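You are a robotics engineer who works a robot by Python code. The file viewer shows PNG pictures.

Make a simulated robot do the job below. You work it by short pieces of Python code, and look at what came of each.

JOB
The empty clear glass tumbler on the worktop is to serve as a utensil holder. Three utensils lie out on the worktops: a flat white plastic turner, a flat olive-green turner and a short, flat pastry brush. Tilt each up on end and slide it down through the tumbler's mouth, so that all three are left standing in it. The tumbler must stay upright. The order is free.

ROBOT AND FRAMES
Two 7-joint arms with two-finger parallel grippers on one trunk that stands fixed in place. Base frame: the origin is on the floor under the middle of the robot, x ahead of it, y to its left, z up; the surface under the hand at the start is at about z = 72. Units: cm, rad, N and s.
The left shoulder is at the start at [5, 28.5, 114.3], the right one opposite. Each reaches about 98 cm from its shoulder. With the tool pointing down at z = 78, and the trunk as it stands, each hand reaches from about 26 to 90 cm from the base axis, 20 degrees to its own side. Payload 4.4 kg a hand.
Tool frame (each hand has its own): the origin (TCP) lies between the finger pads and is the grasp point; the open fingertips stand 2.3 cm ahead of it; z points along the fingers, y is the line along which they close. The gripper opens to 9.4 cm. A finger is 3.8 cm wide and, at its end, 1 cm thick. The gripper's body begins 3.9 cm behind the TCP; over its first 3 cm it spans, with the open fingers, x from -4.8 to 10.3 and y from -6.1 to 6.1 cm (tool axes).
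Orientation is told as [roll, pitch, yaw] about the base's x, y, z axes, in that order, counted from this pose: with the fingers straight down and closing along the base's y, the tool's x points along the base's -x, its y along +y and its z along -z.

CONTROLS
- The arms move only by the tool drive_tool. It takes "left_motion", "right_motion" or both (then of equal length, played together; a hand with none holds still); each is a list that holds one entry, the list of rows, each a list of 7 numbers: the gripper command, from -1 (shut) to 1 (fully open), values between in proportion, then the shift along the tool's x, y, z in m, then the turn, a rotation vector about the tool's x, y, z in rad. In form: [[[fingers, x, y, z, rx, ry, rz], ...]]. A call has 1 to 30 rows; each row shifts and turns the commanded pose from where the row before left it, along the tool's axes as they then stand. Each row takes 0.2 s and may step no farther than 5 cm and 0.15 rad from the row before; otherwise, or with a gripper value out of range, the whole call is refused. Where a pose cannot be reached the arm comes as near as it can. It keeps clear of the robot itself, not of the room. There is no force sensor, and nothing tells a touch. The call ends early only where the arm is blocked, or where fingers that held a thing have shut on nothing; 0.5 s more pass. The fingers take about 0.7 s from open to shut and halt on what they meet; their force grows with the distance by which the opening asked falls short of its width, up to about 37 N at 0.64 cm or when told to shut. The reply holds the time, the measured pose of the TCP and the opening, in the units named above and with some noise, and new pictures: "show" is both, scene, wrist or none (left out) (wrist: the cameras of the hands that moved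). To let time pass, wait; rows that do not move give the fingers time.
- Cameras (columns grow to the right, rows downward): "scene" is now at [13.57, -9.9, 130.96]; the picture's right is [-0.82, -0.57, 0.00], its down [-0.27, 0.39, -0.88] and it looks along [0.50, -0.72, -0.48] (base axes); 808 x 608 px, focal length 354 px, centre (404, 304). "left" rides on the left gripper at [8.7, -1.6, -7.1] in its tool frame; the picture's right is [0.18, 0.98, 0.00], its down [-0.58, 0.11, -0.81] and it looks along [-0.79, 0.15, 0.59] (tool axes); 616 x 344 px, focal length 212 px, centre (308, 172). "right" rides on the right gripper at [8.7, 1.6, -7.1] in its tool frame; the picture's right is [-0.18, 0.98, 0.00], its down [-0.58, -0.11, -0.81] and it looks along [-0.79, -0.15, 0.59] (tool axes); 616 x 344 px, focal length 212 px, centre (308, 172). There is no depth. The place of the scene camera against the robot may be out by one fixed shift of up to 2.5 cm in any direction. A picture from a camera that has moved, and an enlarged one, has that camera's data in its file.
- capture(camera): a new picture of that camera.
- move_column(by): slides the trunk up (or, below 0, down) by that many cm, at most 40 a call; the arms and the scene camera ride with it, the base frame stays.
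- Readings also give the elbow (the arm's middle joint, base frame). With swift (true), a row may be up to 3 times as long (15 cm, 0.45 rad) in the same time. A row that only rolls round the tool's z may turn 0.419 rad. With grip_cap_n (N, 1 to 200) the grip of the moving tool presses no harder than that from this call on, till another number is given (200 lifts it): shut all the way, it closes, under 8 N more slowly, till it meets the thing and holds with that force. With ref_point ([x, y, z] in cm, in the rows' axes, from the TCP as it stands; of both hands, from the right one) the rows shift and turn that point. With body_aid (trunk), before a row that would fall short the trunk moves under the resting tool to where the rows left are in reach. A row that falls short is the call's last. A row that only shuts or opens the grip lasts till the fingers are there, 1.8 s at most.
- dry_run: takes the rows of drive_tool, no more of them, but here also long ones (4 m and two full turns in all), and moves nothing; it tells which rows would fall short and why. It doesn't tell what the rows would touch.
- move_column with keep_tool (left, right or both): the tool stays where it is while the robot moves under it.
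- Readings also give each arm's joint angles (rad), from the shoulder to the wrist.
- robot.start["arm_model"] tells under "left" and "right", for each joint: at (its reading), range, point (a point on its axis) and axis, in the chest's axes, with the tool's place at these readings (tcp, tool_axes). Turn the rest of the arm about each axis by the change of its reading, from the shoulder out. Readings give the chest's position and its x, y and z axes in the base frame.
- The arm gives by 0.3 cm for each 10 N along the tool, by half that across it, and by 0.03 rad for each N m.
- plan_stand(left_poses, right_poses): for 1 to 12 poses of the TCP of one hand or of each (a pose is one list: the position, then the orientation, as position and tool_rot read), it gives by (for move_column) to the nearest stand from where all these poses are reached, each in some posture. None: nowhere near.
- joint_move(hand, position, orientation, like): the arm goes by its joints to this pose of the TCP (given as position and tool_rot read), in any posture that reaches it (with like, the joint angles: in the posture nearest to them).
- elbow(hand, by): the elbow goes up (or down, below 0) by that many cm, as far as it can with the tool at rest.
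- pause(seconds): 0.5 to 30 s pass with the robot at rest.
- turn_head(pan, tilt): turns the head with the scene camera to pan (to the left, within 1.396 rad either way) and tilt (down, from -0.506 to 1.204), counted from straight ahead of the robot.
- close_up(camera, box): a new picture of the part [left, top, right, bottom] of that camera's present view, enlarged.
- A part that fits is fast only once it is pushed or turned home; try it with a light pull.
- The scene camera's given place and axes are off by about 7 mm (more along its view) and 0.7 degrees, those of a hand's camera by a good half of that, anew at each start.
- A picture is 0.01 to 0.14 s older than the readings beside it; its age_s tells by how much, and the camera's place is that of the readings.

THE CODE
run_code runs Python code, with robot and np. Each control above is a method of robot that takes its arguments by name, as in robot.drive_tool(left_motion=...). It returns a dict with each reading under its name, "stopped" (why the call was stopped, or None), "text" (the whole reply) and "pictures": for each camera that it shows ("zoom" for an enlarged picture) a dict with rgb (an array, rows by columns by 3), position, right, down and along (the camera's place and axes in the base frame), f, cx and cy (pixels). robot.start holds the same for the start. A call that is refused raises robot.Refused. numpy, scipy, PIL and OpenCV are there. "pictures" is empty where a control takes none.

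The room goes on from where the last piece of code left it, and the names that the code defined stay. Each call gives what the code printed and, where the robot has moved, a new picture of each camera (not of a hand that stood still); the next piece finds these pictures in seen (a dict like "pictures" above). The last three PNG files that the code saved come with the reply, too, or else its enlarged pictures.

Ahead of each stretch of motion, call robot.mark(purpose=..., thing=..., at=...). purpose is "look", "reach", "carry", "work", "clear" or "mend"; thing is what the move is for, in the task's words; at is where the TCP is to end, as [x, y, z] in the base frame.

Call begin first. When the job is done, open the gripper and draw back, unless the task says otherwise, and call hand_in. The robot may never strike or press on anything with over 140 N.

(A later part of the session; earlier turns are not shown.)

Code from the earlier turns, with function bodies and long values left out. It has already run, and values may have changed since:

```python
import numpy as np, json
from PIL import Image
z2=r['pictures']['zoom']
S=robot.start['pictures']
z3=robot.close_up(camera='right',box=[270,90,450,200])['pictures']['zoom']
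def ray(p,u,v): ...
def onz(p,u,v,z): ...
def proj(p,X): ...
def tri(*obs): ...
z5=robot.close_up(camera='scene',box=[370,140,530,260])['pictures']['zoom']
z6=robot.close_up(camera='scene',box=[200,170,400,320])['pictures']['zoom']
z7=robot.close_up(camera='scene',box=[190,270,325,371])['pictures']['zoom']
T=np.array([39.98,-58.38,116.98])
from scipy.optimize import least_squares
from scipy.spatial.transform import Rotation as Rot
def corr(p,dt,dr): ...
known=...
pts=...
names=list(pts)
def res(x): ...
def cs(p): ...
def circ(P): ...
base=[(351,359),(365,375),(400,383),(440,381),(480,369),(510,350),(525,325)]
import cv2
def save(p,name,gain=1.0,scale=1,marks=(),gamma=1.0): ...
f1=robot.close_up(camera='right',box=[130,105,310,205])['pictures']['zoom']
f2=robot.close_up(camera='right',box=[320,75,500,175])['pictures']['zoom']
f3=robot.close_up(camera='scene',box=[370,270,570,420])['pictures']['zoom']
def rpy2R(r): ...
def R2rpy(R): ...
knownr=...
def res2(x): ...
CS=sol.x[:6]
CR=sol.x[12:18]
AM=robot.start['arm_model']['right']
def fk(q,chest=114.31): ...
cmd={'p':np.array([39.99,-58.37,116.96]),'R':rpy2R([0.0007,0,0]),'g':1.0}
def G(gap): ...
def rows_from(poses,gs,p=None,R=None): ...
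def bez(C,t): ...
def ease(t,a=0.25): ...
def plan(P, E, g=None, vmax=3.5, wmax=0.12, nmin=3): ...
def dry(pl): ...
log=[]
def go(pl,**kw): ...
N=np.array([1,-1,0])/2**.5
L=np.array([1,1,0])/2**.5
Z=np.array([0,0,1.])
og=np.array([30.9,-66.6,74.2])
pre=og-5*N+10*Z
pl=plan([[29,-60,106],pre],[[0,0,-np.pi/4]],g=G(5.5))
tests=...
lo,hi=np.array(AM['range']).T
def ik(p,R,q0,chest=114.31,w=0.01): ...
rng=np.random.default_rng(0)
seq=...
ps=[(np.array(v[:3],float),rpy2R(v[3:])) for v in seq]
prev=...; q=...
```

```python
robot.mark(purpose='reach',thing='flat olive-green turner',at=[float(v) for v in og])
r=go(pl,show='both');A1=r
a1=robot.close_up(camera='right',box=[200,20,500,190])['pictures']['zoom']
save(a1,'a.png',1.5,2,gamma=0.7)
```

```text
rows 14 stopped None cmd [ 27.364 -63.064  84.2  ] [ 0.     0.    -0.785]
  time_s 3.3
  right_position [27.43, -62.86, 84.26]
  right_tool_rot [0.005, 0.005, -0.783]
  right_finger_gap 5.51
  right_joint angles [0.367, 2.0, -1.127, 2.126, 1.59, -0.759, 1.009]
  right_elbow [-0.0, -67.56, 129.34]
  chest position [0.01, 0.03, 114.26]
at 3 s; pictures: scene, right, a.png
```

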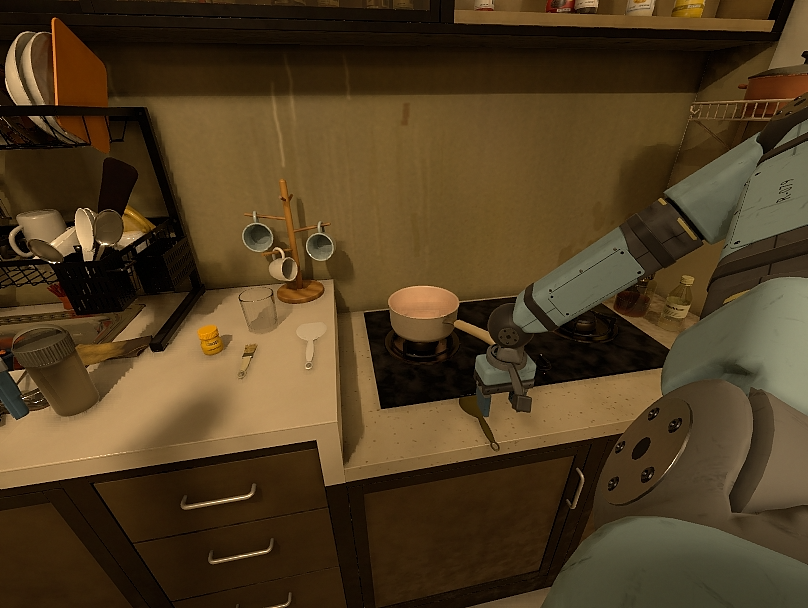

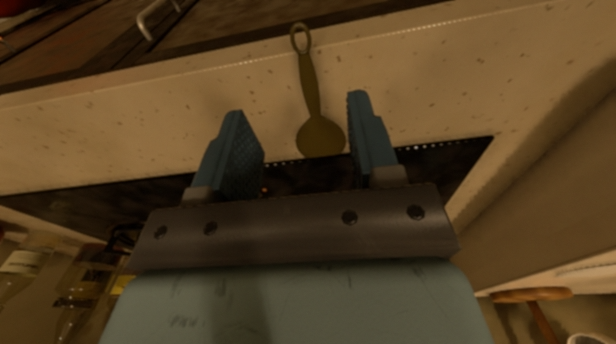

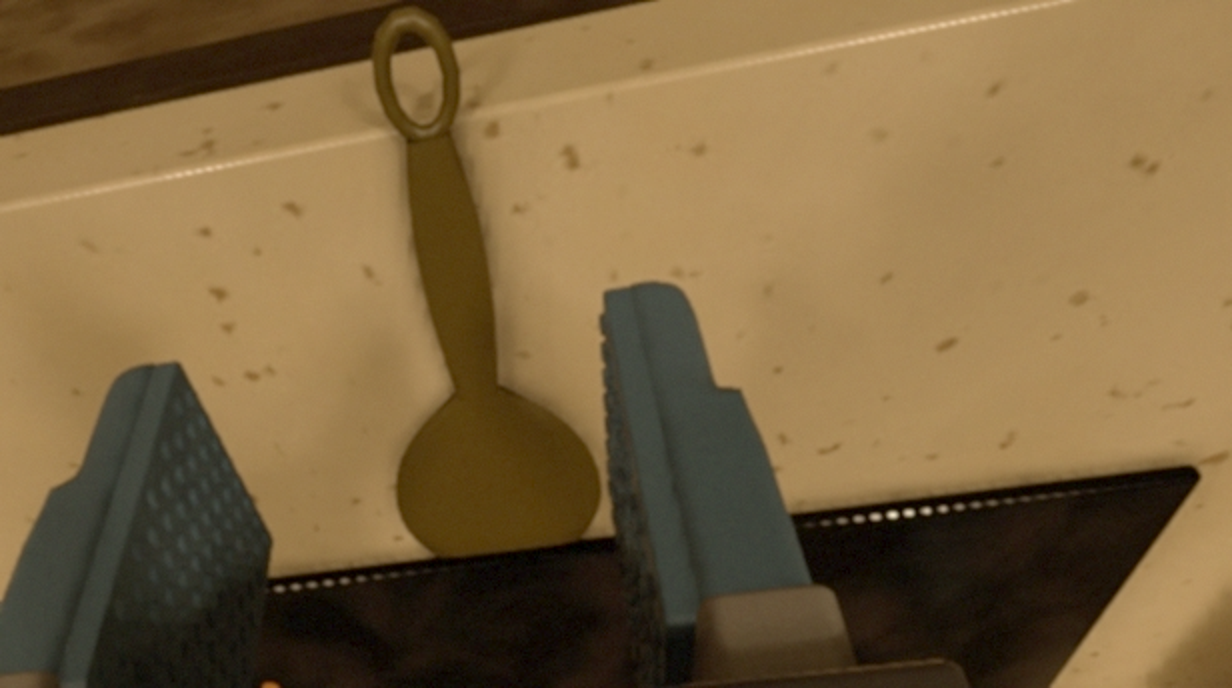

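```python
def axes(p): return np.array([p['right'],p['down'],p['along']]).T
B0=axes(S['right']);HC=np.r_[B0.T@CR[:3],B0.T@CR[3:]]
def ch(p,h=None):
    h=HC if h is None else h;B=axes(p);return corr(p,B@h[:3],B@h[3:])
def top(p,c,z,w=30,h=22,s=30):
    # picture: right = -L, up = N
    a,b=np.meshgrid((np.arange(int(w*s))-w*s/2)/s,(np.arange(int(h*s))-h*s/2)/s)
    X=np.array([c[0],c[1],z])-a[...,None]*L-b[...,None]*N
    uv=proj(p,X.reshape(-1,3)).reshape(*a.shape,2).astype(np.float32)-0.5
    im=cv2.remap(p['rgb'],uv[...,0],uv[...,1],cv2.INTER_CUBIC)
    return np.clip(255*(im/255*1.5)**.7,0,255).astype(np.uint8)
h1=robot.capture(camera='right');print(h1['text'])
h1=h1['pictures']['right']
print(h1['position'],a1['position'],A1['pictures']['right']['position'])
s2=robot.close_up(camera='scene',box=[420,340,570,453])['pictures']['zoom']
Image.fromarray(top(cs(z2),og,71.7)).save('a.png');Image.fromarray(top(ch(a1),og,71.7)).save('b.png');save(s2,'c.png',1.5,1.3,gamma=.7)
```

```text
taken
[ 22.38 -55.68  91.22] [ 22.38 -55.68  91.22] [ 22.38 -55.68  91.22]
at 3 s; pictures: a.png, b.png, c.png
```

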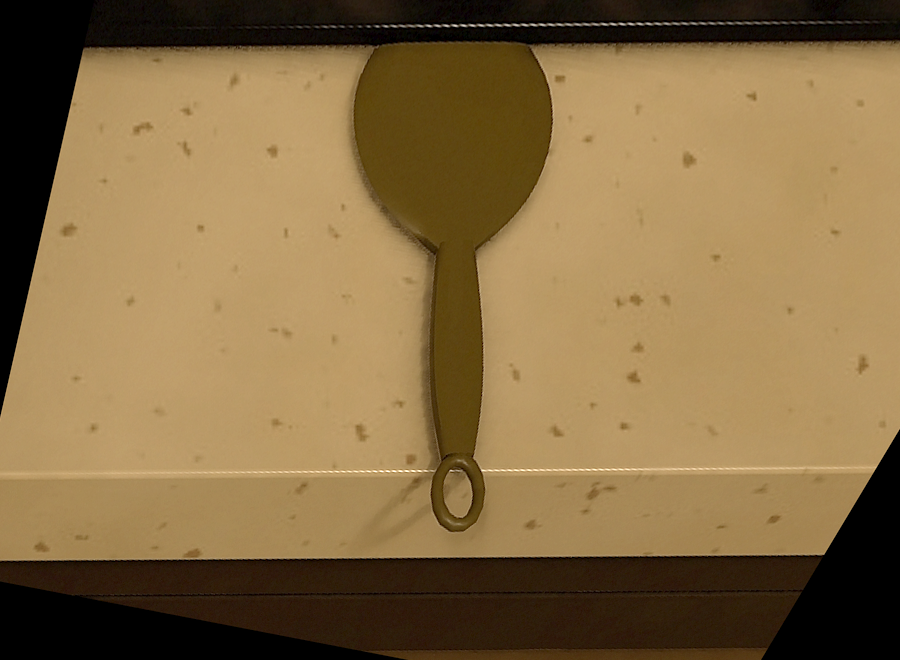

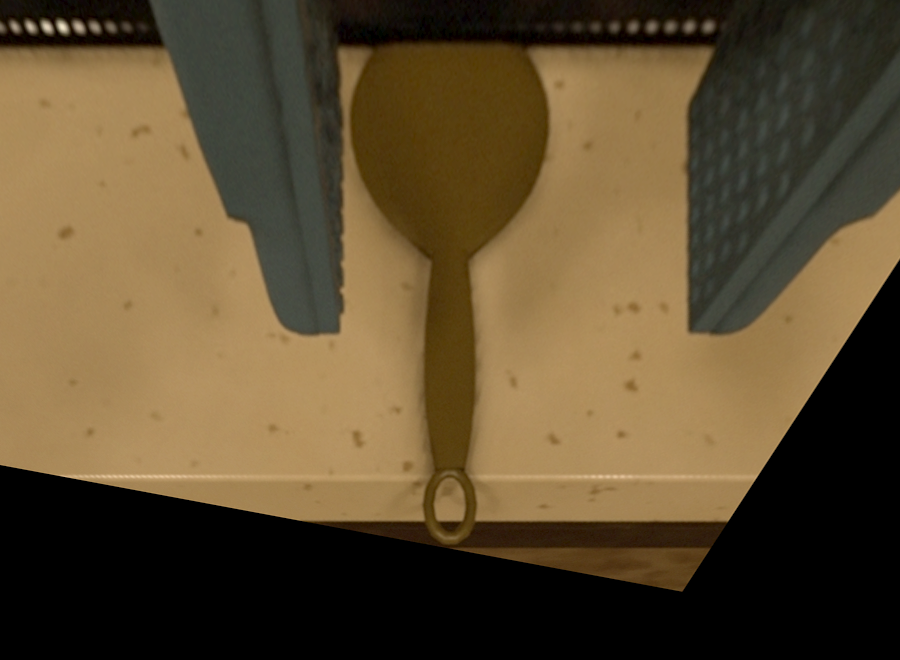

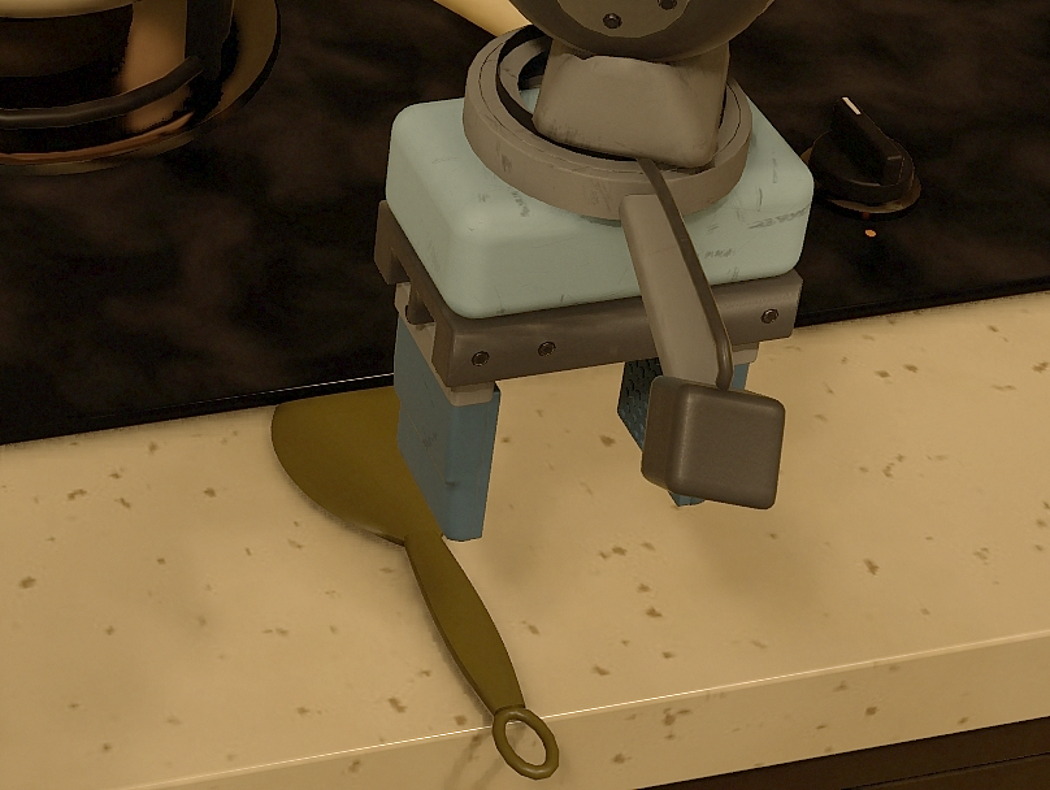

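```python
og=np.array([30.9,-66.6,74.3])-0.08*N
pl=plan([pre-5.5*Z+1.0*N,og+3.5*Z,og],[[0,0,-np.pi/4]],g=G(4.0),vmax=2.2)
r=go(pl)
a2=robot.capture(camera='right')['pictures']['right']
s3=robot.close_up(camera='scene',box=[420,360,555,461])['pictures']['zoom']
Image.fromarray(top(ch(a2),[30.9,-66.6],71.7)).save('b.png');save(s3,'c.png',1.5,1.3,gamma=.7)
```

```text
rows 7 stopped None cmd [ 30.843 -66.543  74.3  ] [ 0.     0.    -0.785]
  time_s 5.1
  right_position [30.73, -66.55, 74.42]
  right_tool_rot [0.003, 0.0, -0.781]
  right_finger_gap 3.98
  right_joint angles [0.305, 1.756, -1.131, 1.878, 1.499, -0.737, 0.986]
  right_elbow [4.02, -70.37, 119.99]
  chest position [0.01, 0.02, 114.26]
at 5 s; pictures: scene, right, b.png, c.png
```

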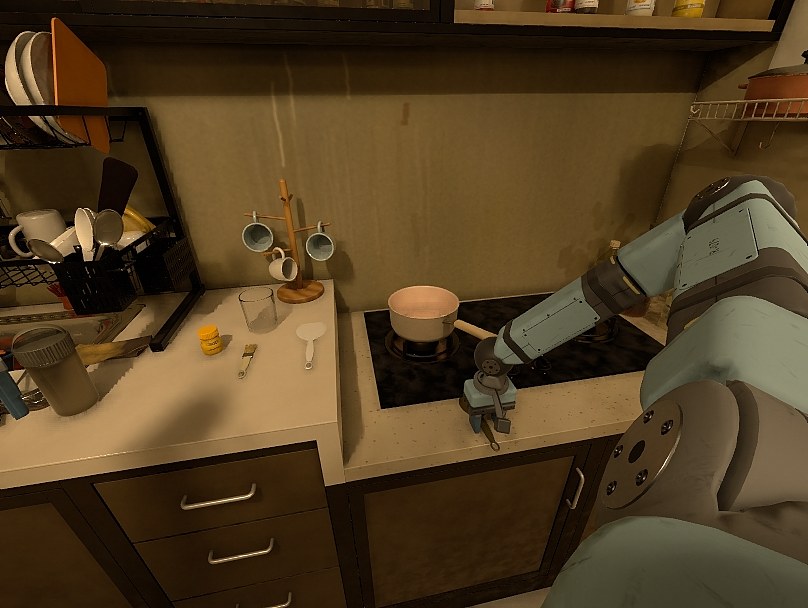

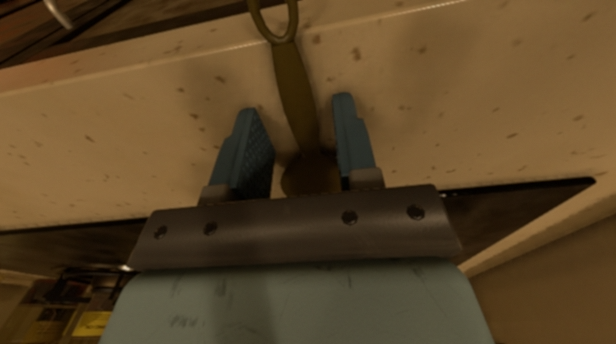

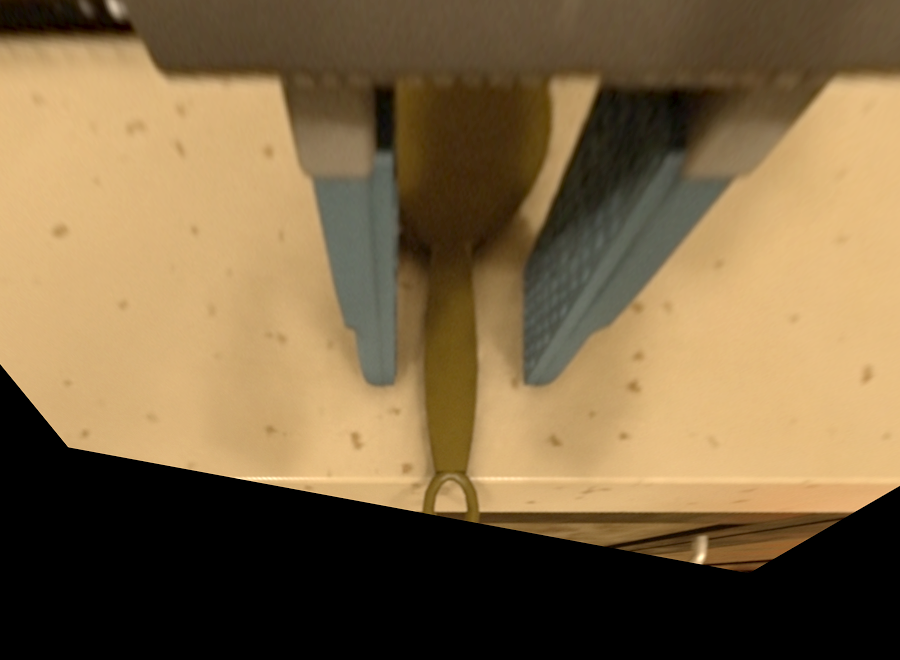

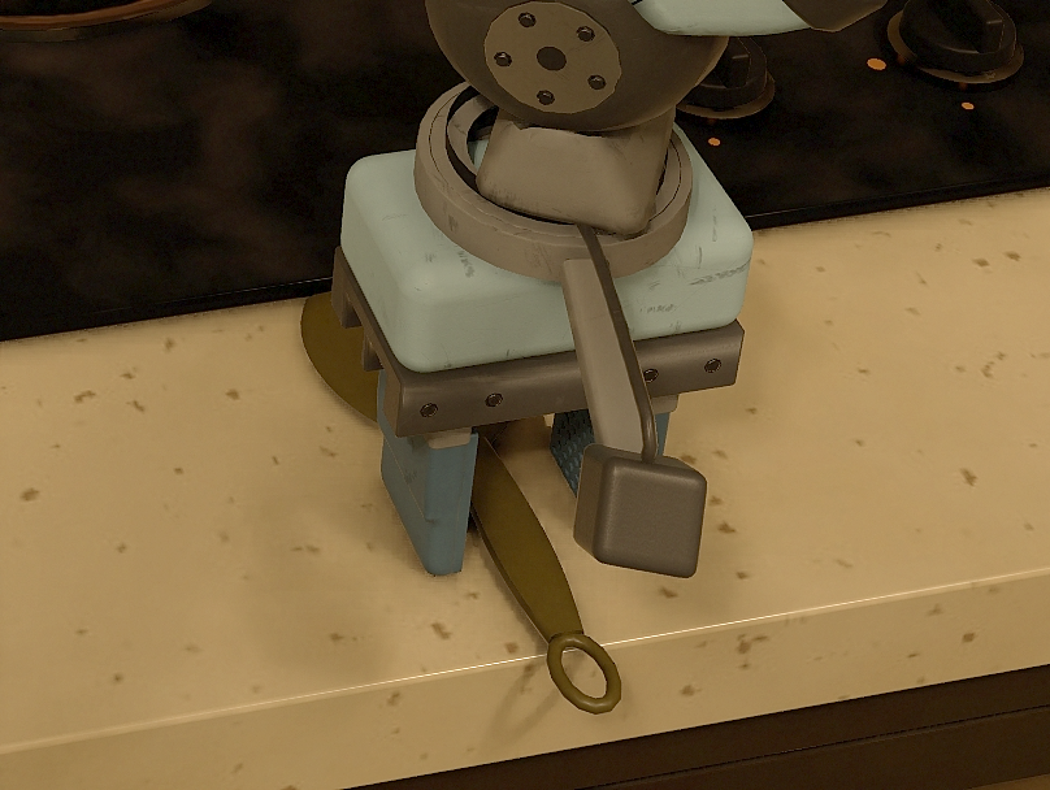

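```python
a3=robot.close_up(camera='right',box=[200,30,440,164])['pictures']['zoom']
c=np.array([30.9,-66.6,0])-1.5*N+1.5*L
A=top(ch(a3),c,71.7,14,9,70);B=top(cs(s3),c,71.7,14,9,70)
Image.fromarray(A).save('a.png');Image.fromarray(B).save('b.png');save(a3,'c.png',1.5,2,gamma=.7)
print(a3['position'],a2['position'],ch(a3)['position'])
```

```text
[ 25.63 -59.21  81.39] [ 25.63 -59.21  81.39] [ 26.085 -59.298  81.575]
at 5 s; pictures: a.png, b.png, c.png
```

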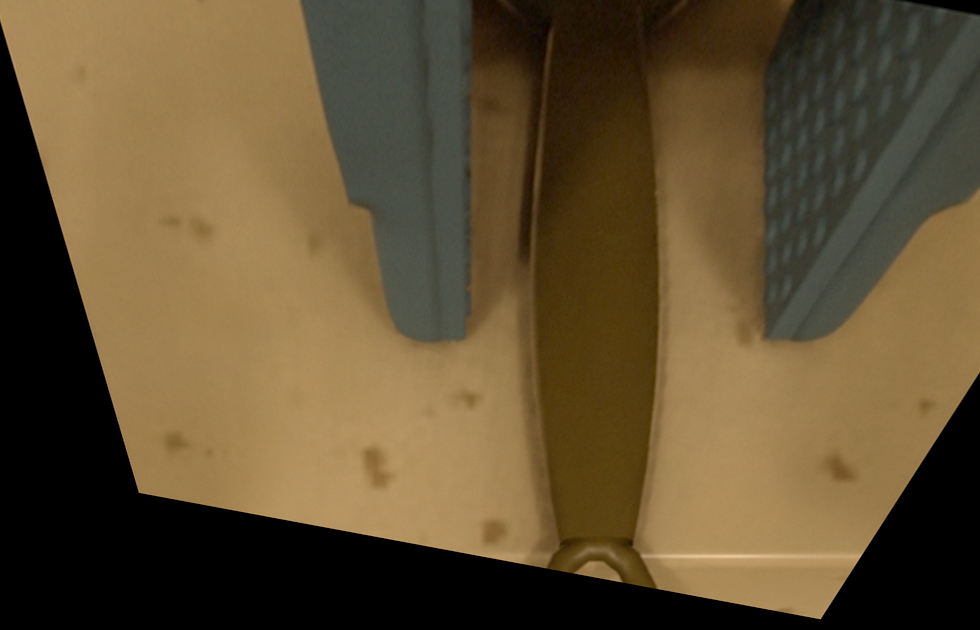

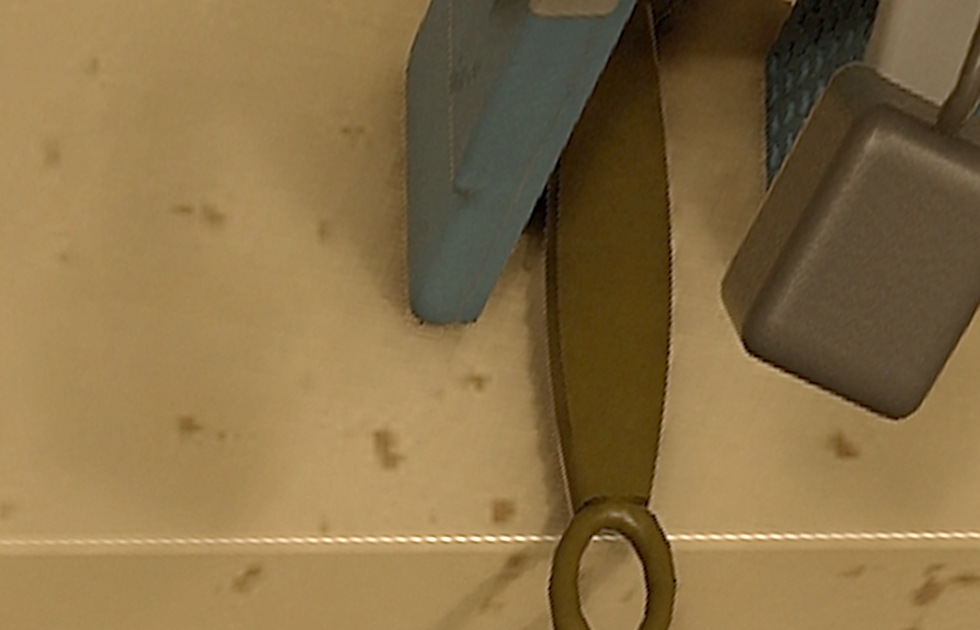

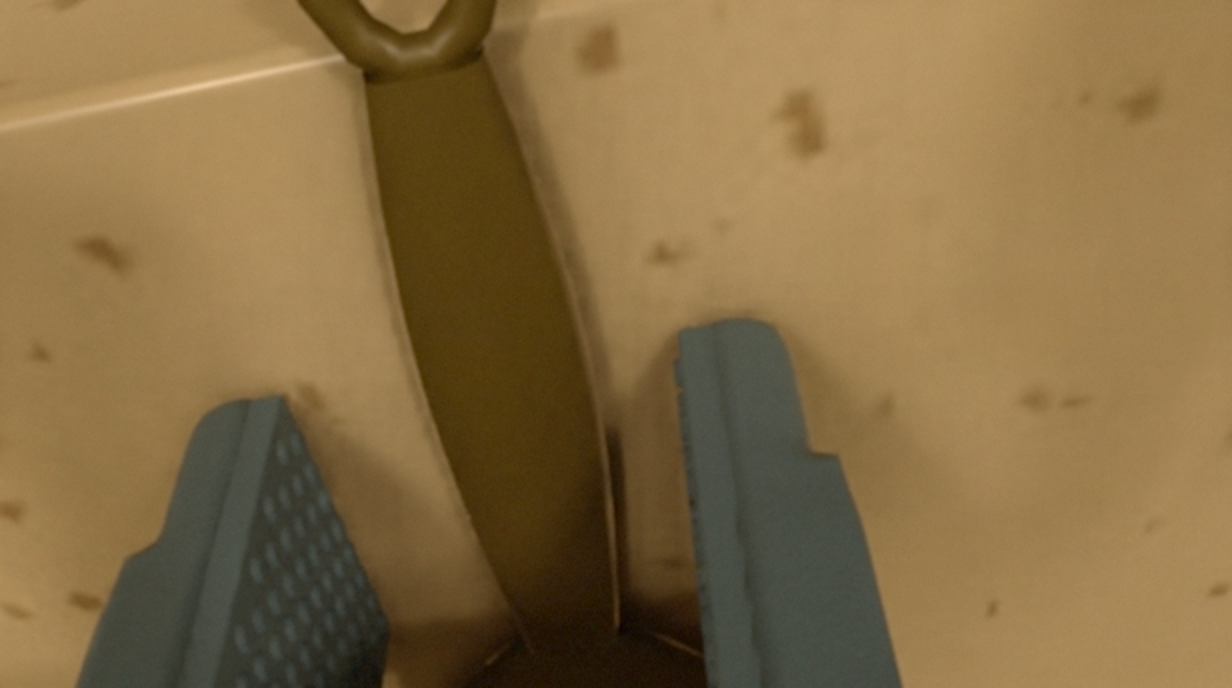

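```python
p1=cmd['p']+0.2*L+0.15*Z
r=go(([(p1,cmd['R']),(p1,cmd['R'])],[G(3.2),-1]),grip_cap_n=28)
a4=robot.close_up(camera='right',box=[200,30,440,164])['pictures']['zoom'];save(a4,'c.png',1.5,2,gamma=.7)
```

```text
rows 2 stopped None cmd [ 30.985 -66.402  74.45 ] [ 0.     0.    -0.785]
  time_s 6.5
  right_position [30.91, -66.34, 74.42]
  right_tool_rot [0.003, 0.0, -0.781]
  right_finger_gap 1.64
  right_joint angles [0.309, 1.754, -1.126, 1.88, 1.497, -0.744, 0.99]
  right_elbow [3.9, -70.08, 120.45]
  chest position [0.01, 0.02, 114.26]
at 7 s; pictures: scene, right, c.png
```

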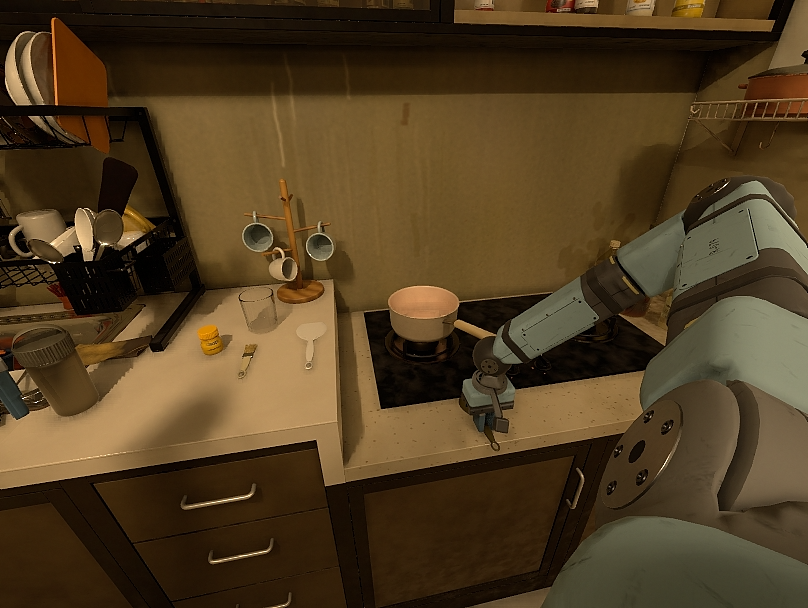

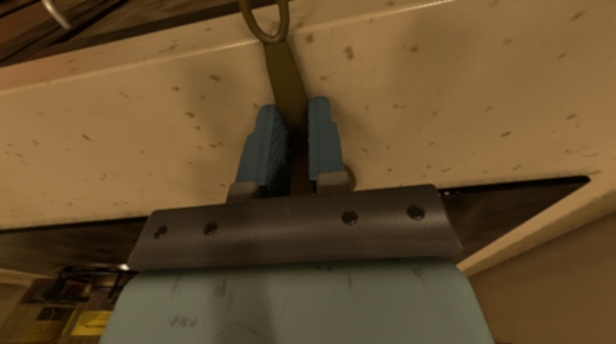

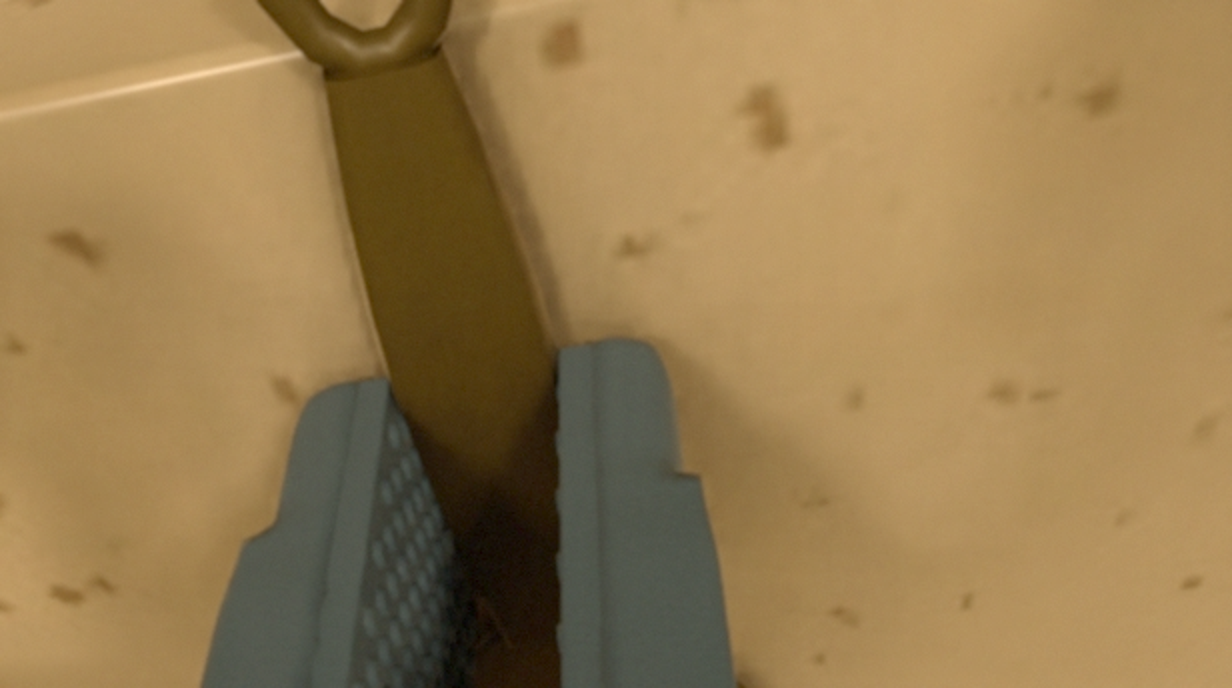

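```python
def handcam(p,e):
    R=rpy2R(e);p=np.array(p,float)
    return dict(position=p+R@[8.7,1.6,-7.1],right=R@[-.183,.983,0],down=R@[-.582,-.109,-.806],along=R@[-.792,-.148,.592],f=211.5,cx=308,cy=172)
TC=np.array([87.1,-54.0,0])
for p,e in(([66,-54,102],[0,-.5,-.6]),([70,-54,103],[0,-.55,-.55]),([68,-55,103],[0,-.45,-.55])):
    c=handcam(p,e);print(p,e,[proj(c,X).round() for X in (TC+84.7*Z,TC+93.8*Z,[64.4,-49,85],[77,-61.5,85],[74,-39,85],[81.4,-47,85])])
mid=np.array([68,-55,103.]);me=[0,-.5,-.55]
p0=cmd['p']
pl=plan([p0-5*N+1.5*Z,p0-7*N+22*Z+2*L,[48,-56,102],mid],[[0,0,-np.pi/4],[0,0,-np.pi/4],[0,-.15,-.7],me],vmax=3.8)
for p,R in pl[0]:print(p,R2rpy(R),((p-p0)@N).round(1),((p-p0)@L).round(1))
dry(pl)
```

```text
[66, -54, 102] [0, -0.5, -0.6] [array([403.,  50.]), array([413., 113.]), array([ 332., -246.]), array([313.,  49.]), array([ 643., -264.]), array([457., -14.])]
[70, -54, 103] [0, -0.55, -0.55] [array([384.,  22.]), array([394.,  92.]), array([ 249., -561.]), array([282.,  14.]), array([ 712., -498.]), array([443., -64.])]
[68, -55, 103] [0, -0.45, -0.55] [array([396.,  47.]), array([407., 109.]), array([ 327., -330.]), array([305.,  39.]), array([ 646., -305.]), array([451., -25.])]
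[ 30.742 -66.154  74.591] [ 0.    -0.    -0.785] -0.3 0.0
[ 30.17  -65.494  75.291] [ 0.    -0.    -0.785] -1.2 0.1
[ 29.645 -64.625  76.861] [ 0.    -0.001 -0.785] -2.2 0.3
[ 29.492 -63.657  79.292] [-0.    -0.005 -0.783] -3.0 0.9
[ 29.974 -62.612  82.462] [ 0.    -0.013 -0.778] -3.4 2.0
[ 31.205 -61.589  85.851] [ 0.    -0.027 -0.771] -3.2 3.6
[ 33.043 -60.66   88.983] [ 0.    -0.045 -0.761] -2.6 5.5
[ 35.382 -59.806  91.787] [-0.    -0.069 -0.749] -1.6 7.8
[ 38.119 -59.021  94.228] [-0.    -0.098 -0.735] -0.2 10.3
[ 41.161 -58.305  96.302] [ 0.    -0.13  -0.719] 1.5 12.9
[ 44.429 -57.654  98.027] [ 0.    -0.167 -0.701] 3.3 15.7
[ 47.857 -57.069  99.434] [-0.    -0.208 -0.681] 5.3 18.5
[ 51.399 -56.548 100.558] [ 0.    -0.252 -0.661] 7.5 21.4
[ 55.019 -56.089 101.434] [ 0.    -0.3   -0.638] 9.7 24.3
[ 58.691 -55.695 102.095] [ 0.    -0.352 -0.615] 12.0 27.2
[ 62.027 -55.395 102.532] [-0.    -0.402 -0.593] 14.2 29.7
[ 64.635 -55.199 102.78 ] [ 0.    -0.443 -0.575] 15.9 31.7
[ 66.503 -55.081 102.915] [ 0.    -0.474 -0.561] 17.1 33.1
[ 67.626 -55.019 102.981] [ 0.    -0.493 -0.553] 17.9 34.0
[ 68. -55. 103.] [ 0.   -0.5  -0.55] 18.1 34.2
every row is in reach
at 7 s; pictures: scene
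```

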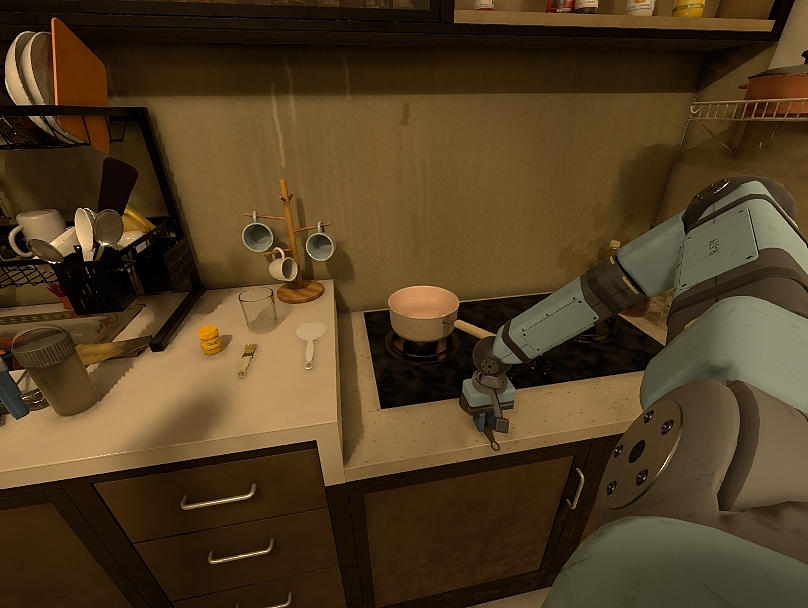

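```python
robot.mark(purpose='carry',thing='flat olive-green turner',at=[88.0,-54.2,95.8])
r=go(pl)
b0=robot.capture(camera='right')['pictures']['right']
b1=robot.close_up(camera='right',box=[270,5,540,156])['pictures']['zoom'];save(b1,'a.png',1.5,2,gamma=.8)
s4=robot.close_up(camera='scene',box=[200,200,400,350])['pictures']['zoom'];save(s4,'b.png',1.5,1.3,gamma=.8)
```

```text
rows 20 stopped None cmd [ 68. -55. 103.] [ 0.   -0.5  -0.55]
  time_s 11.0
  right_position [67.95, -55.02, 102.9]
  right_tool_rot [-0.001, -0.499, -0.548]
  right_finger_gap 1.64
  right_joint angles [0.951, 0.955, -0.585, 1.574, 0.803, -1.674, 0.806]
  right_elbow [26.55, -61.91, 101.14]
  chest position [0.01, 0.02, 114.33]
at 11 s; pictures: scene, right, a.png, b.png
```

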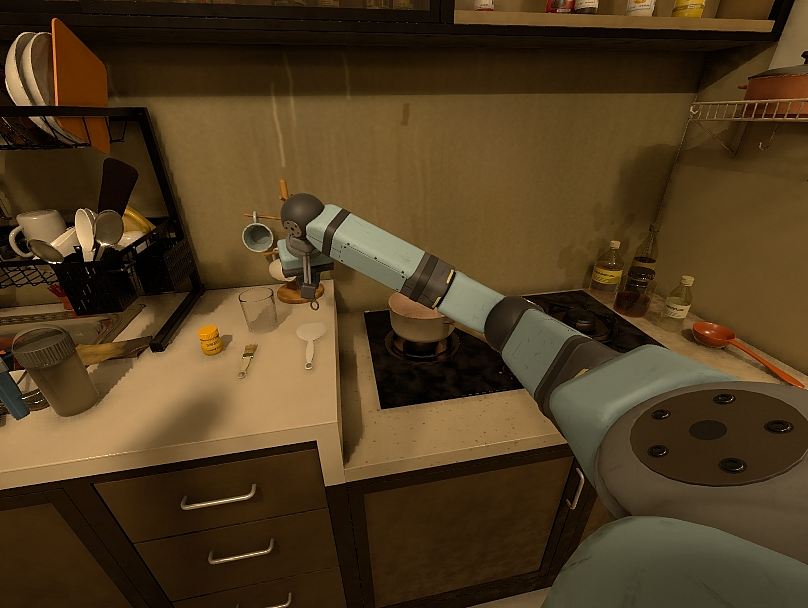

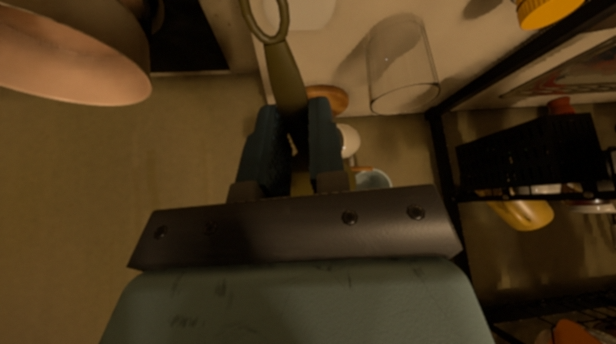

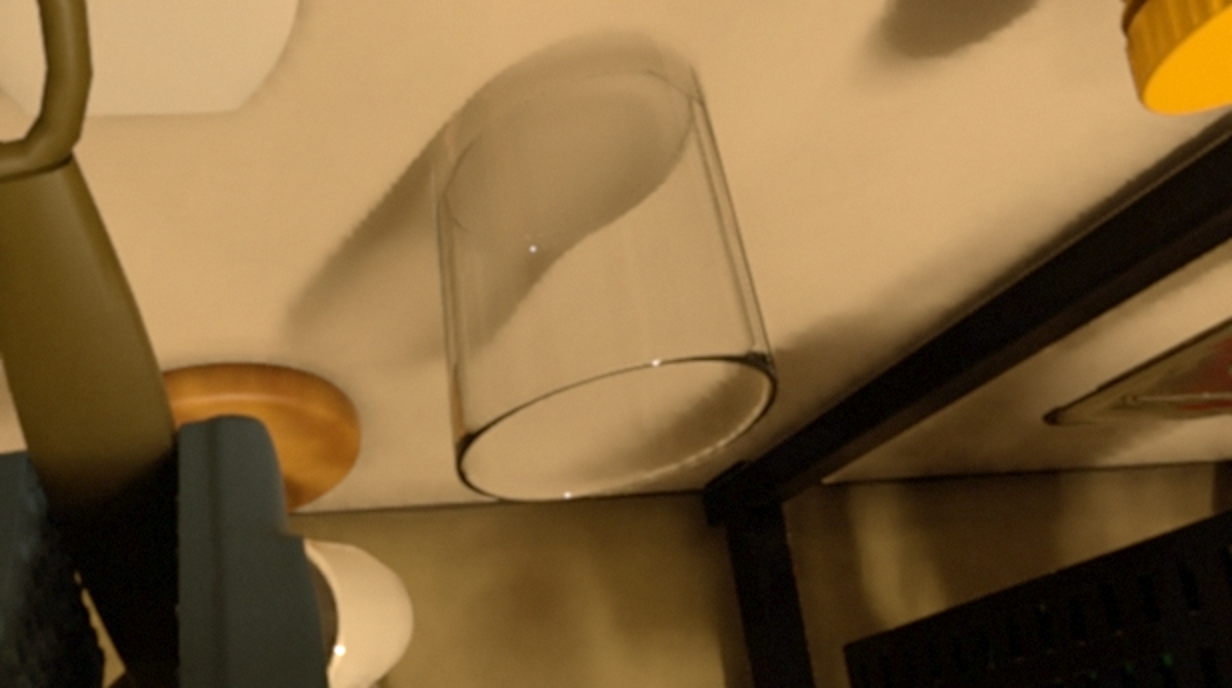

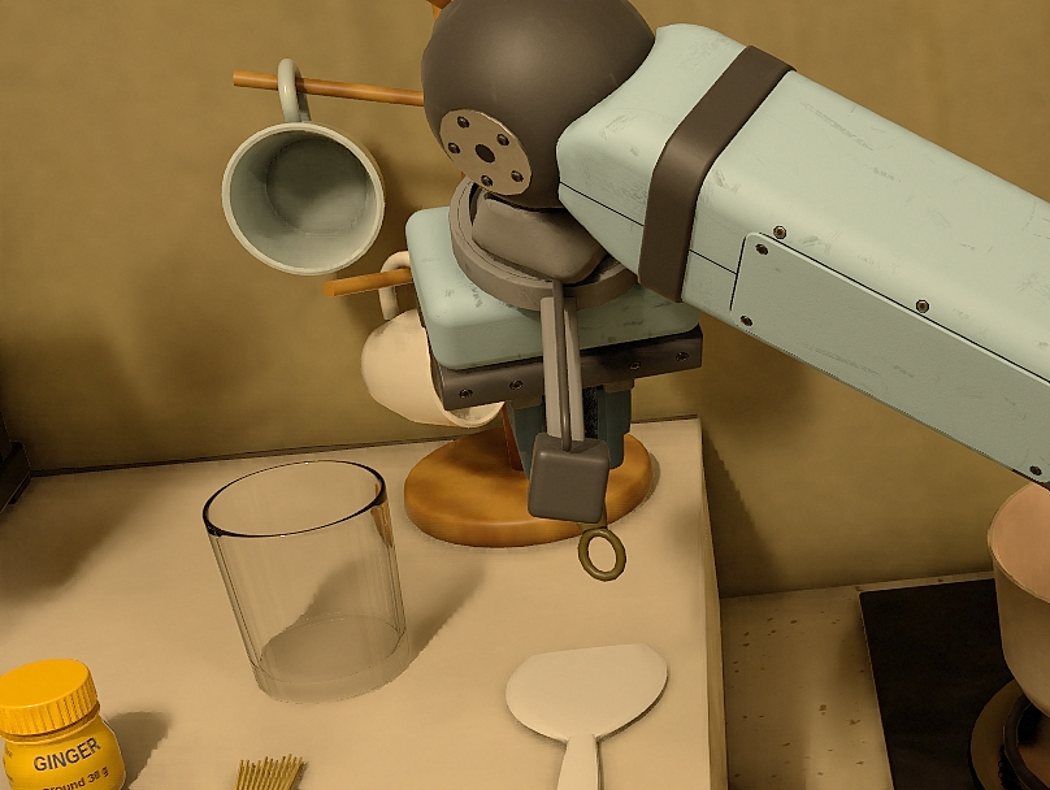

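```python
def meas(r): return np.array(r['right_position']),rpy2R(r['right_tool_rot'])
PO=[meas(robot.start),meas(log[0]),meas(log[1]),meas(log[3])]
def untop(p,c,z,a,b,w=30,h=22,s=30): return proj(p,np.array([c[0],c[1],z])-(a-w*s/2)/s*L-(b-h*s/2)/s*N)
oc=[30.9,-66.6]
sp=[((68,230),(65,233),(59,230)),((633,377),(630,385),(634,386)),((361,432),(357,438),(356,440)),((93,428),(89,432),(84,433)),((142,128),(140,131),(136,127)),((557,431),(553,439),(555,440)),((410,459),(407,466),(406,468)),((200,228),(198,232),(194,230))]
W={}
for n in names: W[n]=[(c,p,np.array((u,v)),1.5) for c,p,u,v in pts[n]]
for i,(a,b,c) in enumerate(sp): W['sp%d'%i]=[('s',z2,untop(cs(z2),oc,71.7,*a),1.5),('r',a1,untop(ch(a1),oc,71.7,*b),1.),('r',a2,untop(ch(a2),oc,71.7,*c),.7)]
W['wc2'].append(('r',b1,np.array((238,110))/2,1.5))
W['hobc']=[('s',f3,np.array((44,563)),2),('r',S['right'],np.array((317,40)),1.5),('r',a1,np.array((1196,467))/2,1.5)]
scr=[(0,z5,1,[(346,303),(377,291),(448,265),(476,255)]),(1,s2,1.3,[(480,358),(546,348),None,(770,316)]),(2,s3,1.3,[(429,410),(493,400),(651,375),(712,365)]),(3,s4,1.3,[(464,393),(516,385),(635,365),(682,356)])]
hscr=[(416,212.5),(349.5,217.5),(211,228.5),(161,232.5)]
rimS=[(291,170),(300,148),(330,127),(370,112),(430,105),(470,110),(495,124),(500,138),(490,157),(450,177),(400,190),(350,194),(310,190)]
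rimH=np.array([(457,465),(472,491),(520,501),(570,497),(640,480),(700,455),(750,425),(777,385),(750,356),(700,356),(650,363),(580,382),(520,406),(475,433)])/2
baseH=np.array([(520,63),(560,40),(610,30),(660,40),(690,65),(470,100)])/2
wn=list(W);picid={id(S['right']):0,id(z3):0,id(f1):0,id(f2):0,id(a1):1,id(a2):2,id(b1):3}
def unpack(x): return x[:6],x[6:12],x[12:18],x[18:42].reshape(4,6),x[42:46],x[46:53],x[53:].reshape(-1,3)
def res3(x):
    cS,cL,cH,dP,sc,tb,P=unpack(x);r=[]
    r+=list(cS[:3]/1.5)+list(cS[3:]/.009)+list(cL[:3]/.3)+list(cL[3:]/.005)+list(cH[:3]/.3)+list(cH[3:]/.005)
    r+=list((dP[:,:3]/.05).ravel())+list((dP[:,3:]/.0015).ravel())
    def cam(c,p):
        if c=='s':return corr(p,cS[:3],cS[3:])
        if c=='l':return corr(p,cL[:3],cL[3:])
        d=dP[picid[id(p)]];return corr(ch(p,cH),d[:3],d[3:])
    for p,X,uv in known: r+=list((proj(cam('s',p),X)-uv)/4)
    for p,X,uv in knownr: r+=list((proj(ch(p,cH),X+[0,0.08*np.sign(X[1]-T[1]),0])-uv)/4)
    SP=np.array([[sc[0],sc[2],sc[1]],[sc[0],sc[3],sc[1]],[sc[0],-sc[3],sc[1]],[sc[0],-sc[2],sc[1]]])
    for i,p,k,uvs in scr:
        for X,uv in zip(SP,uvs):
            if uv: r+=list((proj(cam('s',p),PO[i][0]+dP[i,:3]+PO[i][1]@X)-np.array(uv)/k)/2)
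    for X,uv in zip(SP,hscr): r+=list((proj(ch(S['right'],cH),PO[0][0]+PO[0][1]@X)-uv)/2)
    for n,X in zip(wn,P):
        for c,p,uv,sg in W[n]: r+=list((proj(cam(c,p),X)-uv)/sg)
        if n.startswith('sp'): r.append((X[2]-tb[6])/.02)
    r.append((tb[6]-72.08)/.06)
    for n,h in(('wring',.45),('wneck',.45),('wc1',.3),('wc2',.3),('bring',.45),('btip',.45),('bferr',.8),('btr',.45),('corner',0)): r.append((P[wn.index(n),2]-tb[2]-h)/.2)
    for c,p,uvs,z,rad,sg in(('s',z7,rimS,tb[3],tb[4],.1),('r',b1,rimH,tb[3],tb[4],.1),('s',z7,base,tb[2],tb[5],.1),('r',b1,baseH,tb[2],tb[5],.15)):
        q=cam(c,p)
        for u,v in uvs: r.append((np.linalg.norm(onz(q,u,v,z)[:2]-tb[:2])-rad)/sg)
    return np.array(r)
P0=[tri(*[((cs(p) if c=='s' else ch(p) if c=='r' else p),*uv) for c,p,uv,_ in W[n]])[0] for n in wn]
x0=np.r_[CS,np.zeros(6),HC,np.zeros(24),[2.7,-5,4.5,2.5],[87,-54,84.7,93.8,4,3.5,72],np.ravel(P0)]
so=least_squares(res3,x0,loss='soft_l1');sd=np.sqrt(np.diag(np.linalg.inv(so.jac.T@so.jac)))
print(so.cost,len(so.fun))
for a,b in zip(unpack(so.x)[:6],unpack(sd)[:6]):print(a,'+-',b)
for n,X in zip(wn,unpack(so.x)[6]):print(n,X)
```

```text
31.597320667844475 254
[-0.16  -0.964  1.164  0.002 -0.013 -0.008] +- [0.157 0.165 0.139 0.002 0.002 0.002]
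[-0.228 -0.008 -0.052  0.002  0.002 -0.003] +- [0.296 0.253 0.254 0.005 0.005 0.005]
[ 0.345  0.419 -0.01   0.     0.001  0.003] +- [0.04  0.045 0.061 0.002 0.003 0.003]
[[ 0.038  0.002 -0.006 -0.    -0.001 -0.001]
 [-0.02   0.009  0.037  0.    -0.001  0.   ]
 [ 0.024 -0.012 -0.026 -0.    -0.001  0.001]
 [-0.017  0.014 -0.009  0.001  0.006  0.   ]] +- [[0.055 0.048 0.042 0.002 0.001 0.002]
 [0.041 0.041 0.048 0.001 0.002 0.001]
 [0.044 0.042 0.044 0.001 0.002 0.001]
 [0.051 0.05  0.046 0.002 0.002 0.001]]
[ 2.648 -4.854  3.944  2.161] +- [0.059 0.053 0.031 0.03 ]
[ 86.725 -54.12   85.065  94.125   3.992   3.515  72.072] +- [0.209 0.126 0.142 0.117 0.036 0.074 0.052]
wring [ 64.228 -48.963  85.555]
wneck [ 71.063 -55.725  85.611]
wc1 [ 74.837 -63.399  85.412]
wc2 [ 78.726 -59.595  85.503]
bring [ 73.698 -39.41   85.509]
btip [ 81.367 -47.088  85.613]
bferr [ 78.159 -43.932  85.756]
glid [ 86.817 -41.003  90.839]
btr [ 80.322 -47.92   85.579]
corner [ 48.876 -41.257  84.992]
hobc [ 52.545 -57.73   72.264]
sp0 [ 42.096 -59.624  72.073]
sp1 [ 25.29  -69.231  72.074]
sp2 [ 30.438 -61.635  72.072]
sp3 [ 36.879 -55.522  72.071]
sp4 [ 42.71  -63.764  72.07 ]
sp5 [ 25.845 -66.19   72.073]
sp6 [ 28.634 -62.14   72.072]
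sp7 [ 39.001 -62.741  72.07 ]
at 11 s; pictures: none, as the robot has not moved
```

```python
CS,_,HC,_,_,tb,_=unpack(so.x);TC=np.array([tb[0],tb[1],0]);ZT=85.05;ZR=tb[3]
def intool(p,pose):
    q=dict(p);q['position']=pose[1].T@(p['position']-pose[0])
    for k in('right','down','along'):q[k]=pose[1].T@p[k]
    return q
t5=intool(cs(z5),PO[0]);t3=intool(cs(s3),PO[2]);t4=intool(cs(s4),PO[3])
cube=[]
for a,b in(((660,197),(592,562)),((712,196),(698,579)),((632,112),(610,456)),((684,120),(707,471)),((592,242),(574,536))):
    X,e=tri((t5,*a),(t3,b[0]/1.3,b[1]/1.3));cube.append(X);print(X,e)
print('ring in tool',tri((t4,602/1.3,553/1.3),(intool(cs(z2),meas(log[2])),449,459)))
def inspose(h,dz,th,yaw,lat=0):
    # h, dz: finger's lower front corner from tumbler axis / above rim
    e=[0,-(np.pi/2-th),yaw];R=rpy2R(e);F=np.array([np.cos(yaw),np.sin(yaw),0]);Lf=np.array([-F[1],F[0],0])
    return TC+h*F+lat*Lf+(ZR+dz)*Z-R@[1.9,0,2.3],e
YAW=-0.15;TH=np.radians(15)
pi_,ei=inspose(3.35,0.4,TH,YAW);print(pi_,ei)
for X in cube+[[2.7,0,-3.9],[7.15,0,2.07],[-9.2,0,2.07]]:
    w=pi_+rpy2R(ei)@X;print(w,np.linalg.norm((w-TC)[:2]))
print('white mug',tri((cs(z6),335,402),(ch(b1),345/2,615/2)),'blue',tri((cs(z6),233,273),(ch(b0),372,186)))
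```

```text
[10.86  3.48 -8.12] [0.01, 0.01]
[11.45  1.19 -7.84] [0.1, 0.1]
[ 9.6   2.68 -9.92] [0.03, 0.03]
[10.16  0.52 -9.55] [0.04, 0.04]
[ 9.02  2.95 -6.84] [0.01, 0.01]
ring in tool (array([ 5.78, -0.07,  2.19]), [0.01, 0.01])
[ 88.327 -54.363  96.955] [0, np.float64(-1.3089969389957472), -0.15]
[ 78.313 -49.329  88.567] 9.681060750008776
[ 78.087 -51.611  87.924] 8.995270783686323
[ 76.797 -49.909  90.25 ] 10.784812711383651
[ 76.684 -52.077  89.613] 10.247268618493143
[ 79.927 -50.109  90.013] 7.893333853216252
[ 83.911 -53.695  95.357] 2.845795359074248
[ 88.474 -54.385  89.513] 1.7690370731652765
[ 92.659 -55.017 105.306] 6.000728460591485
white mug (array([ 88.09, -63.64,  96.8 ]), [0.3, 0.3]) blue (array([ 97.26, -64.33, 103.81]), [0.18, 0.18])
at 11 s; pictures: none, as the robot has not moved
```

```python
b2=robot.close_up(camera='right',box=[280,100,460,200])['pictures']['zoom'];save(b2,'a.png',1.3,2,gamma=.8)
Image.fromarray(np.clip(255*(z6['rgb'][280:480,220:460]/255*1.6)**.7,0,255).astype(np.uint8)).resize((960,800),Image.BICUBIC).save('b.png')
l1=robot.close_up(camera='left',box=[0,100,240,234])['pictures']['zoom'];save(l1,'c.png',1.3,1.5,gamma=.8)
```

```text
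at 11 s; pictures: a.png, b.png, c.png
```

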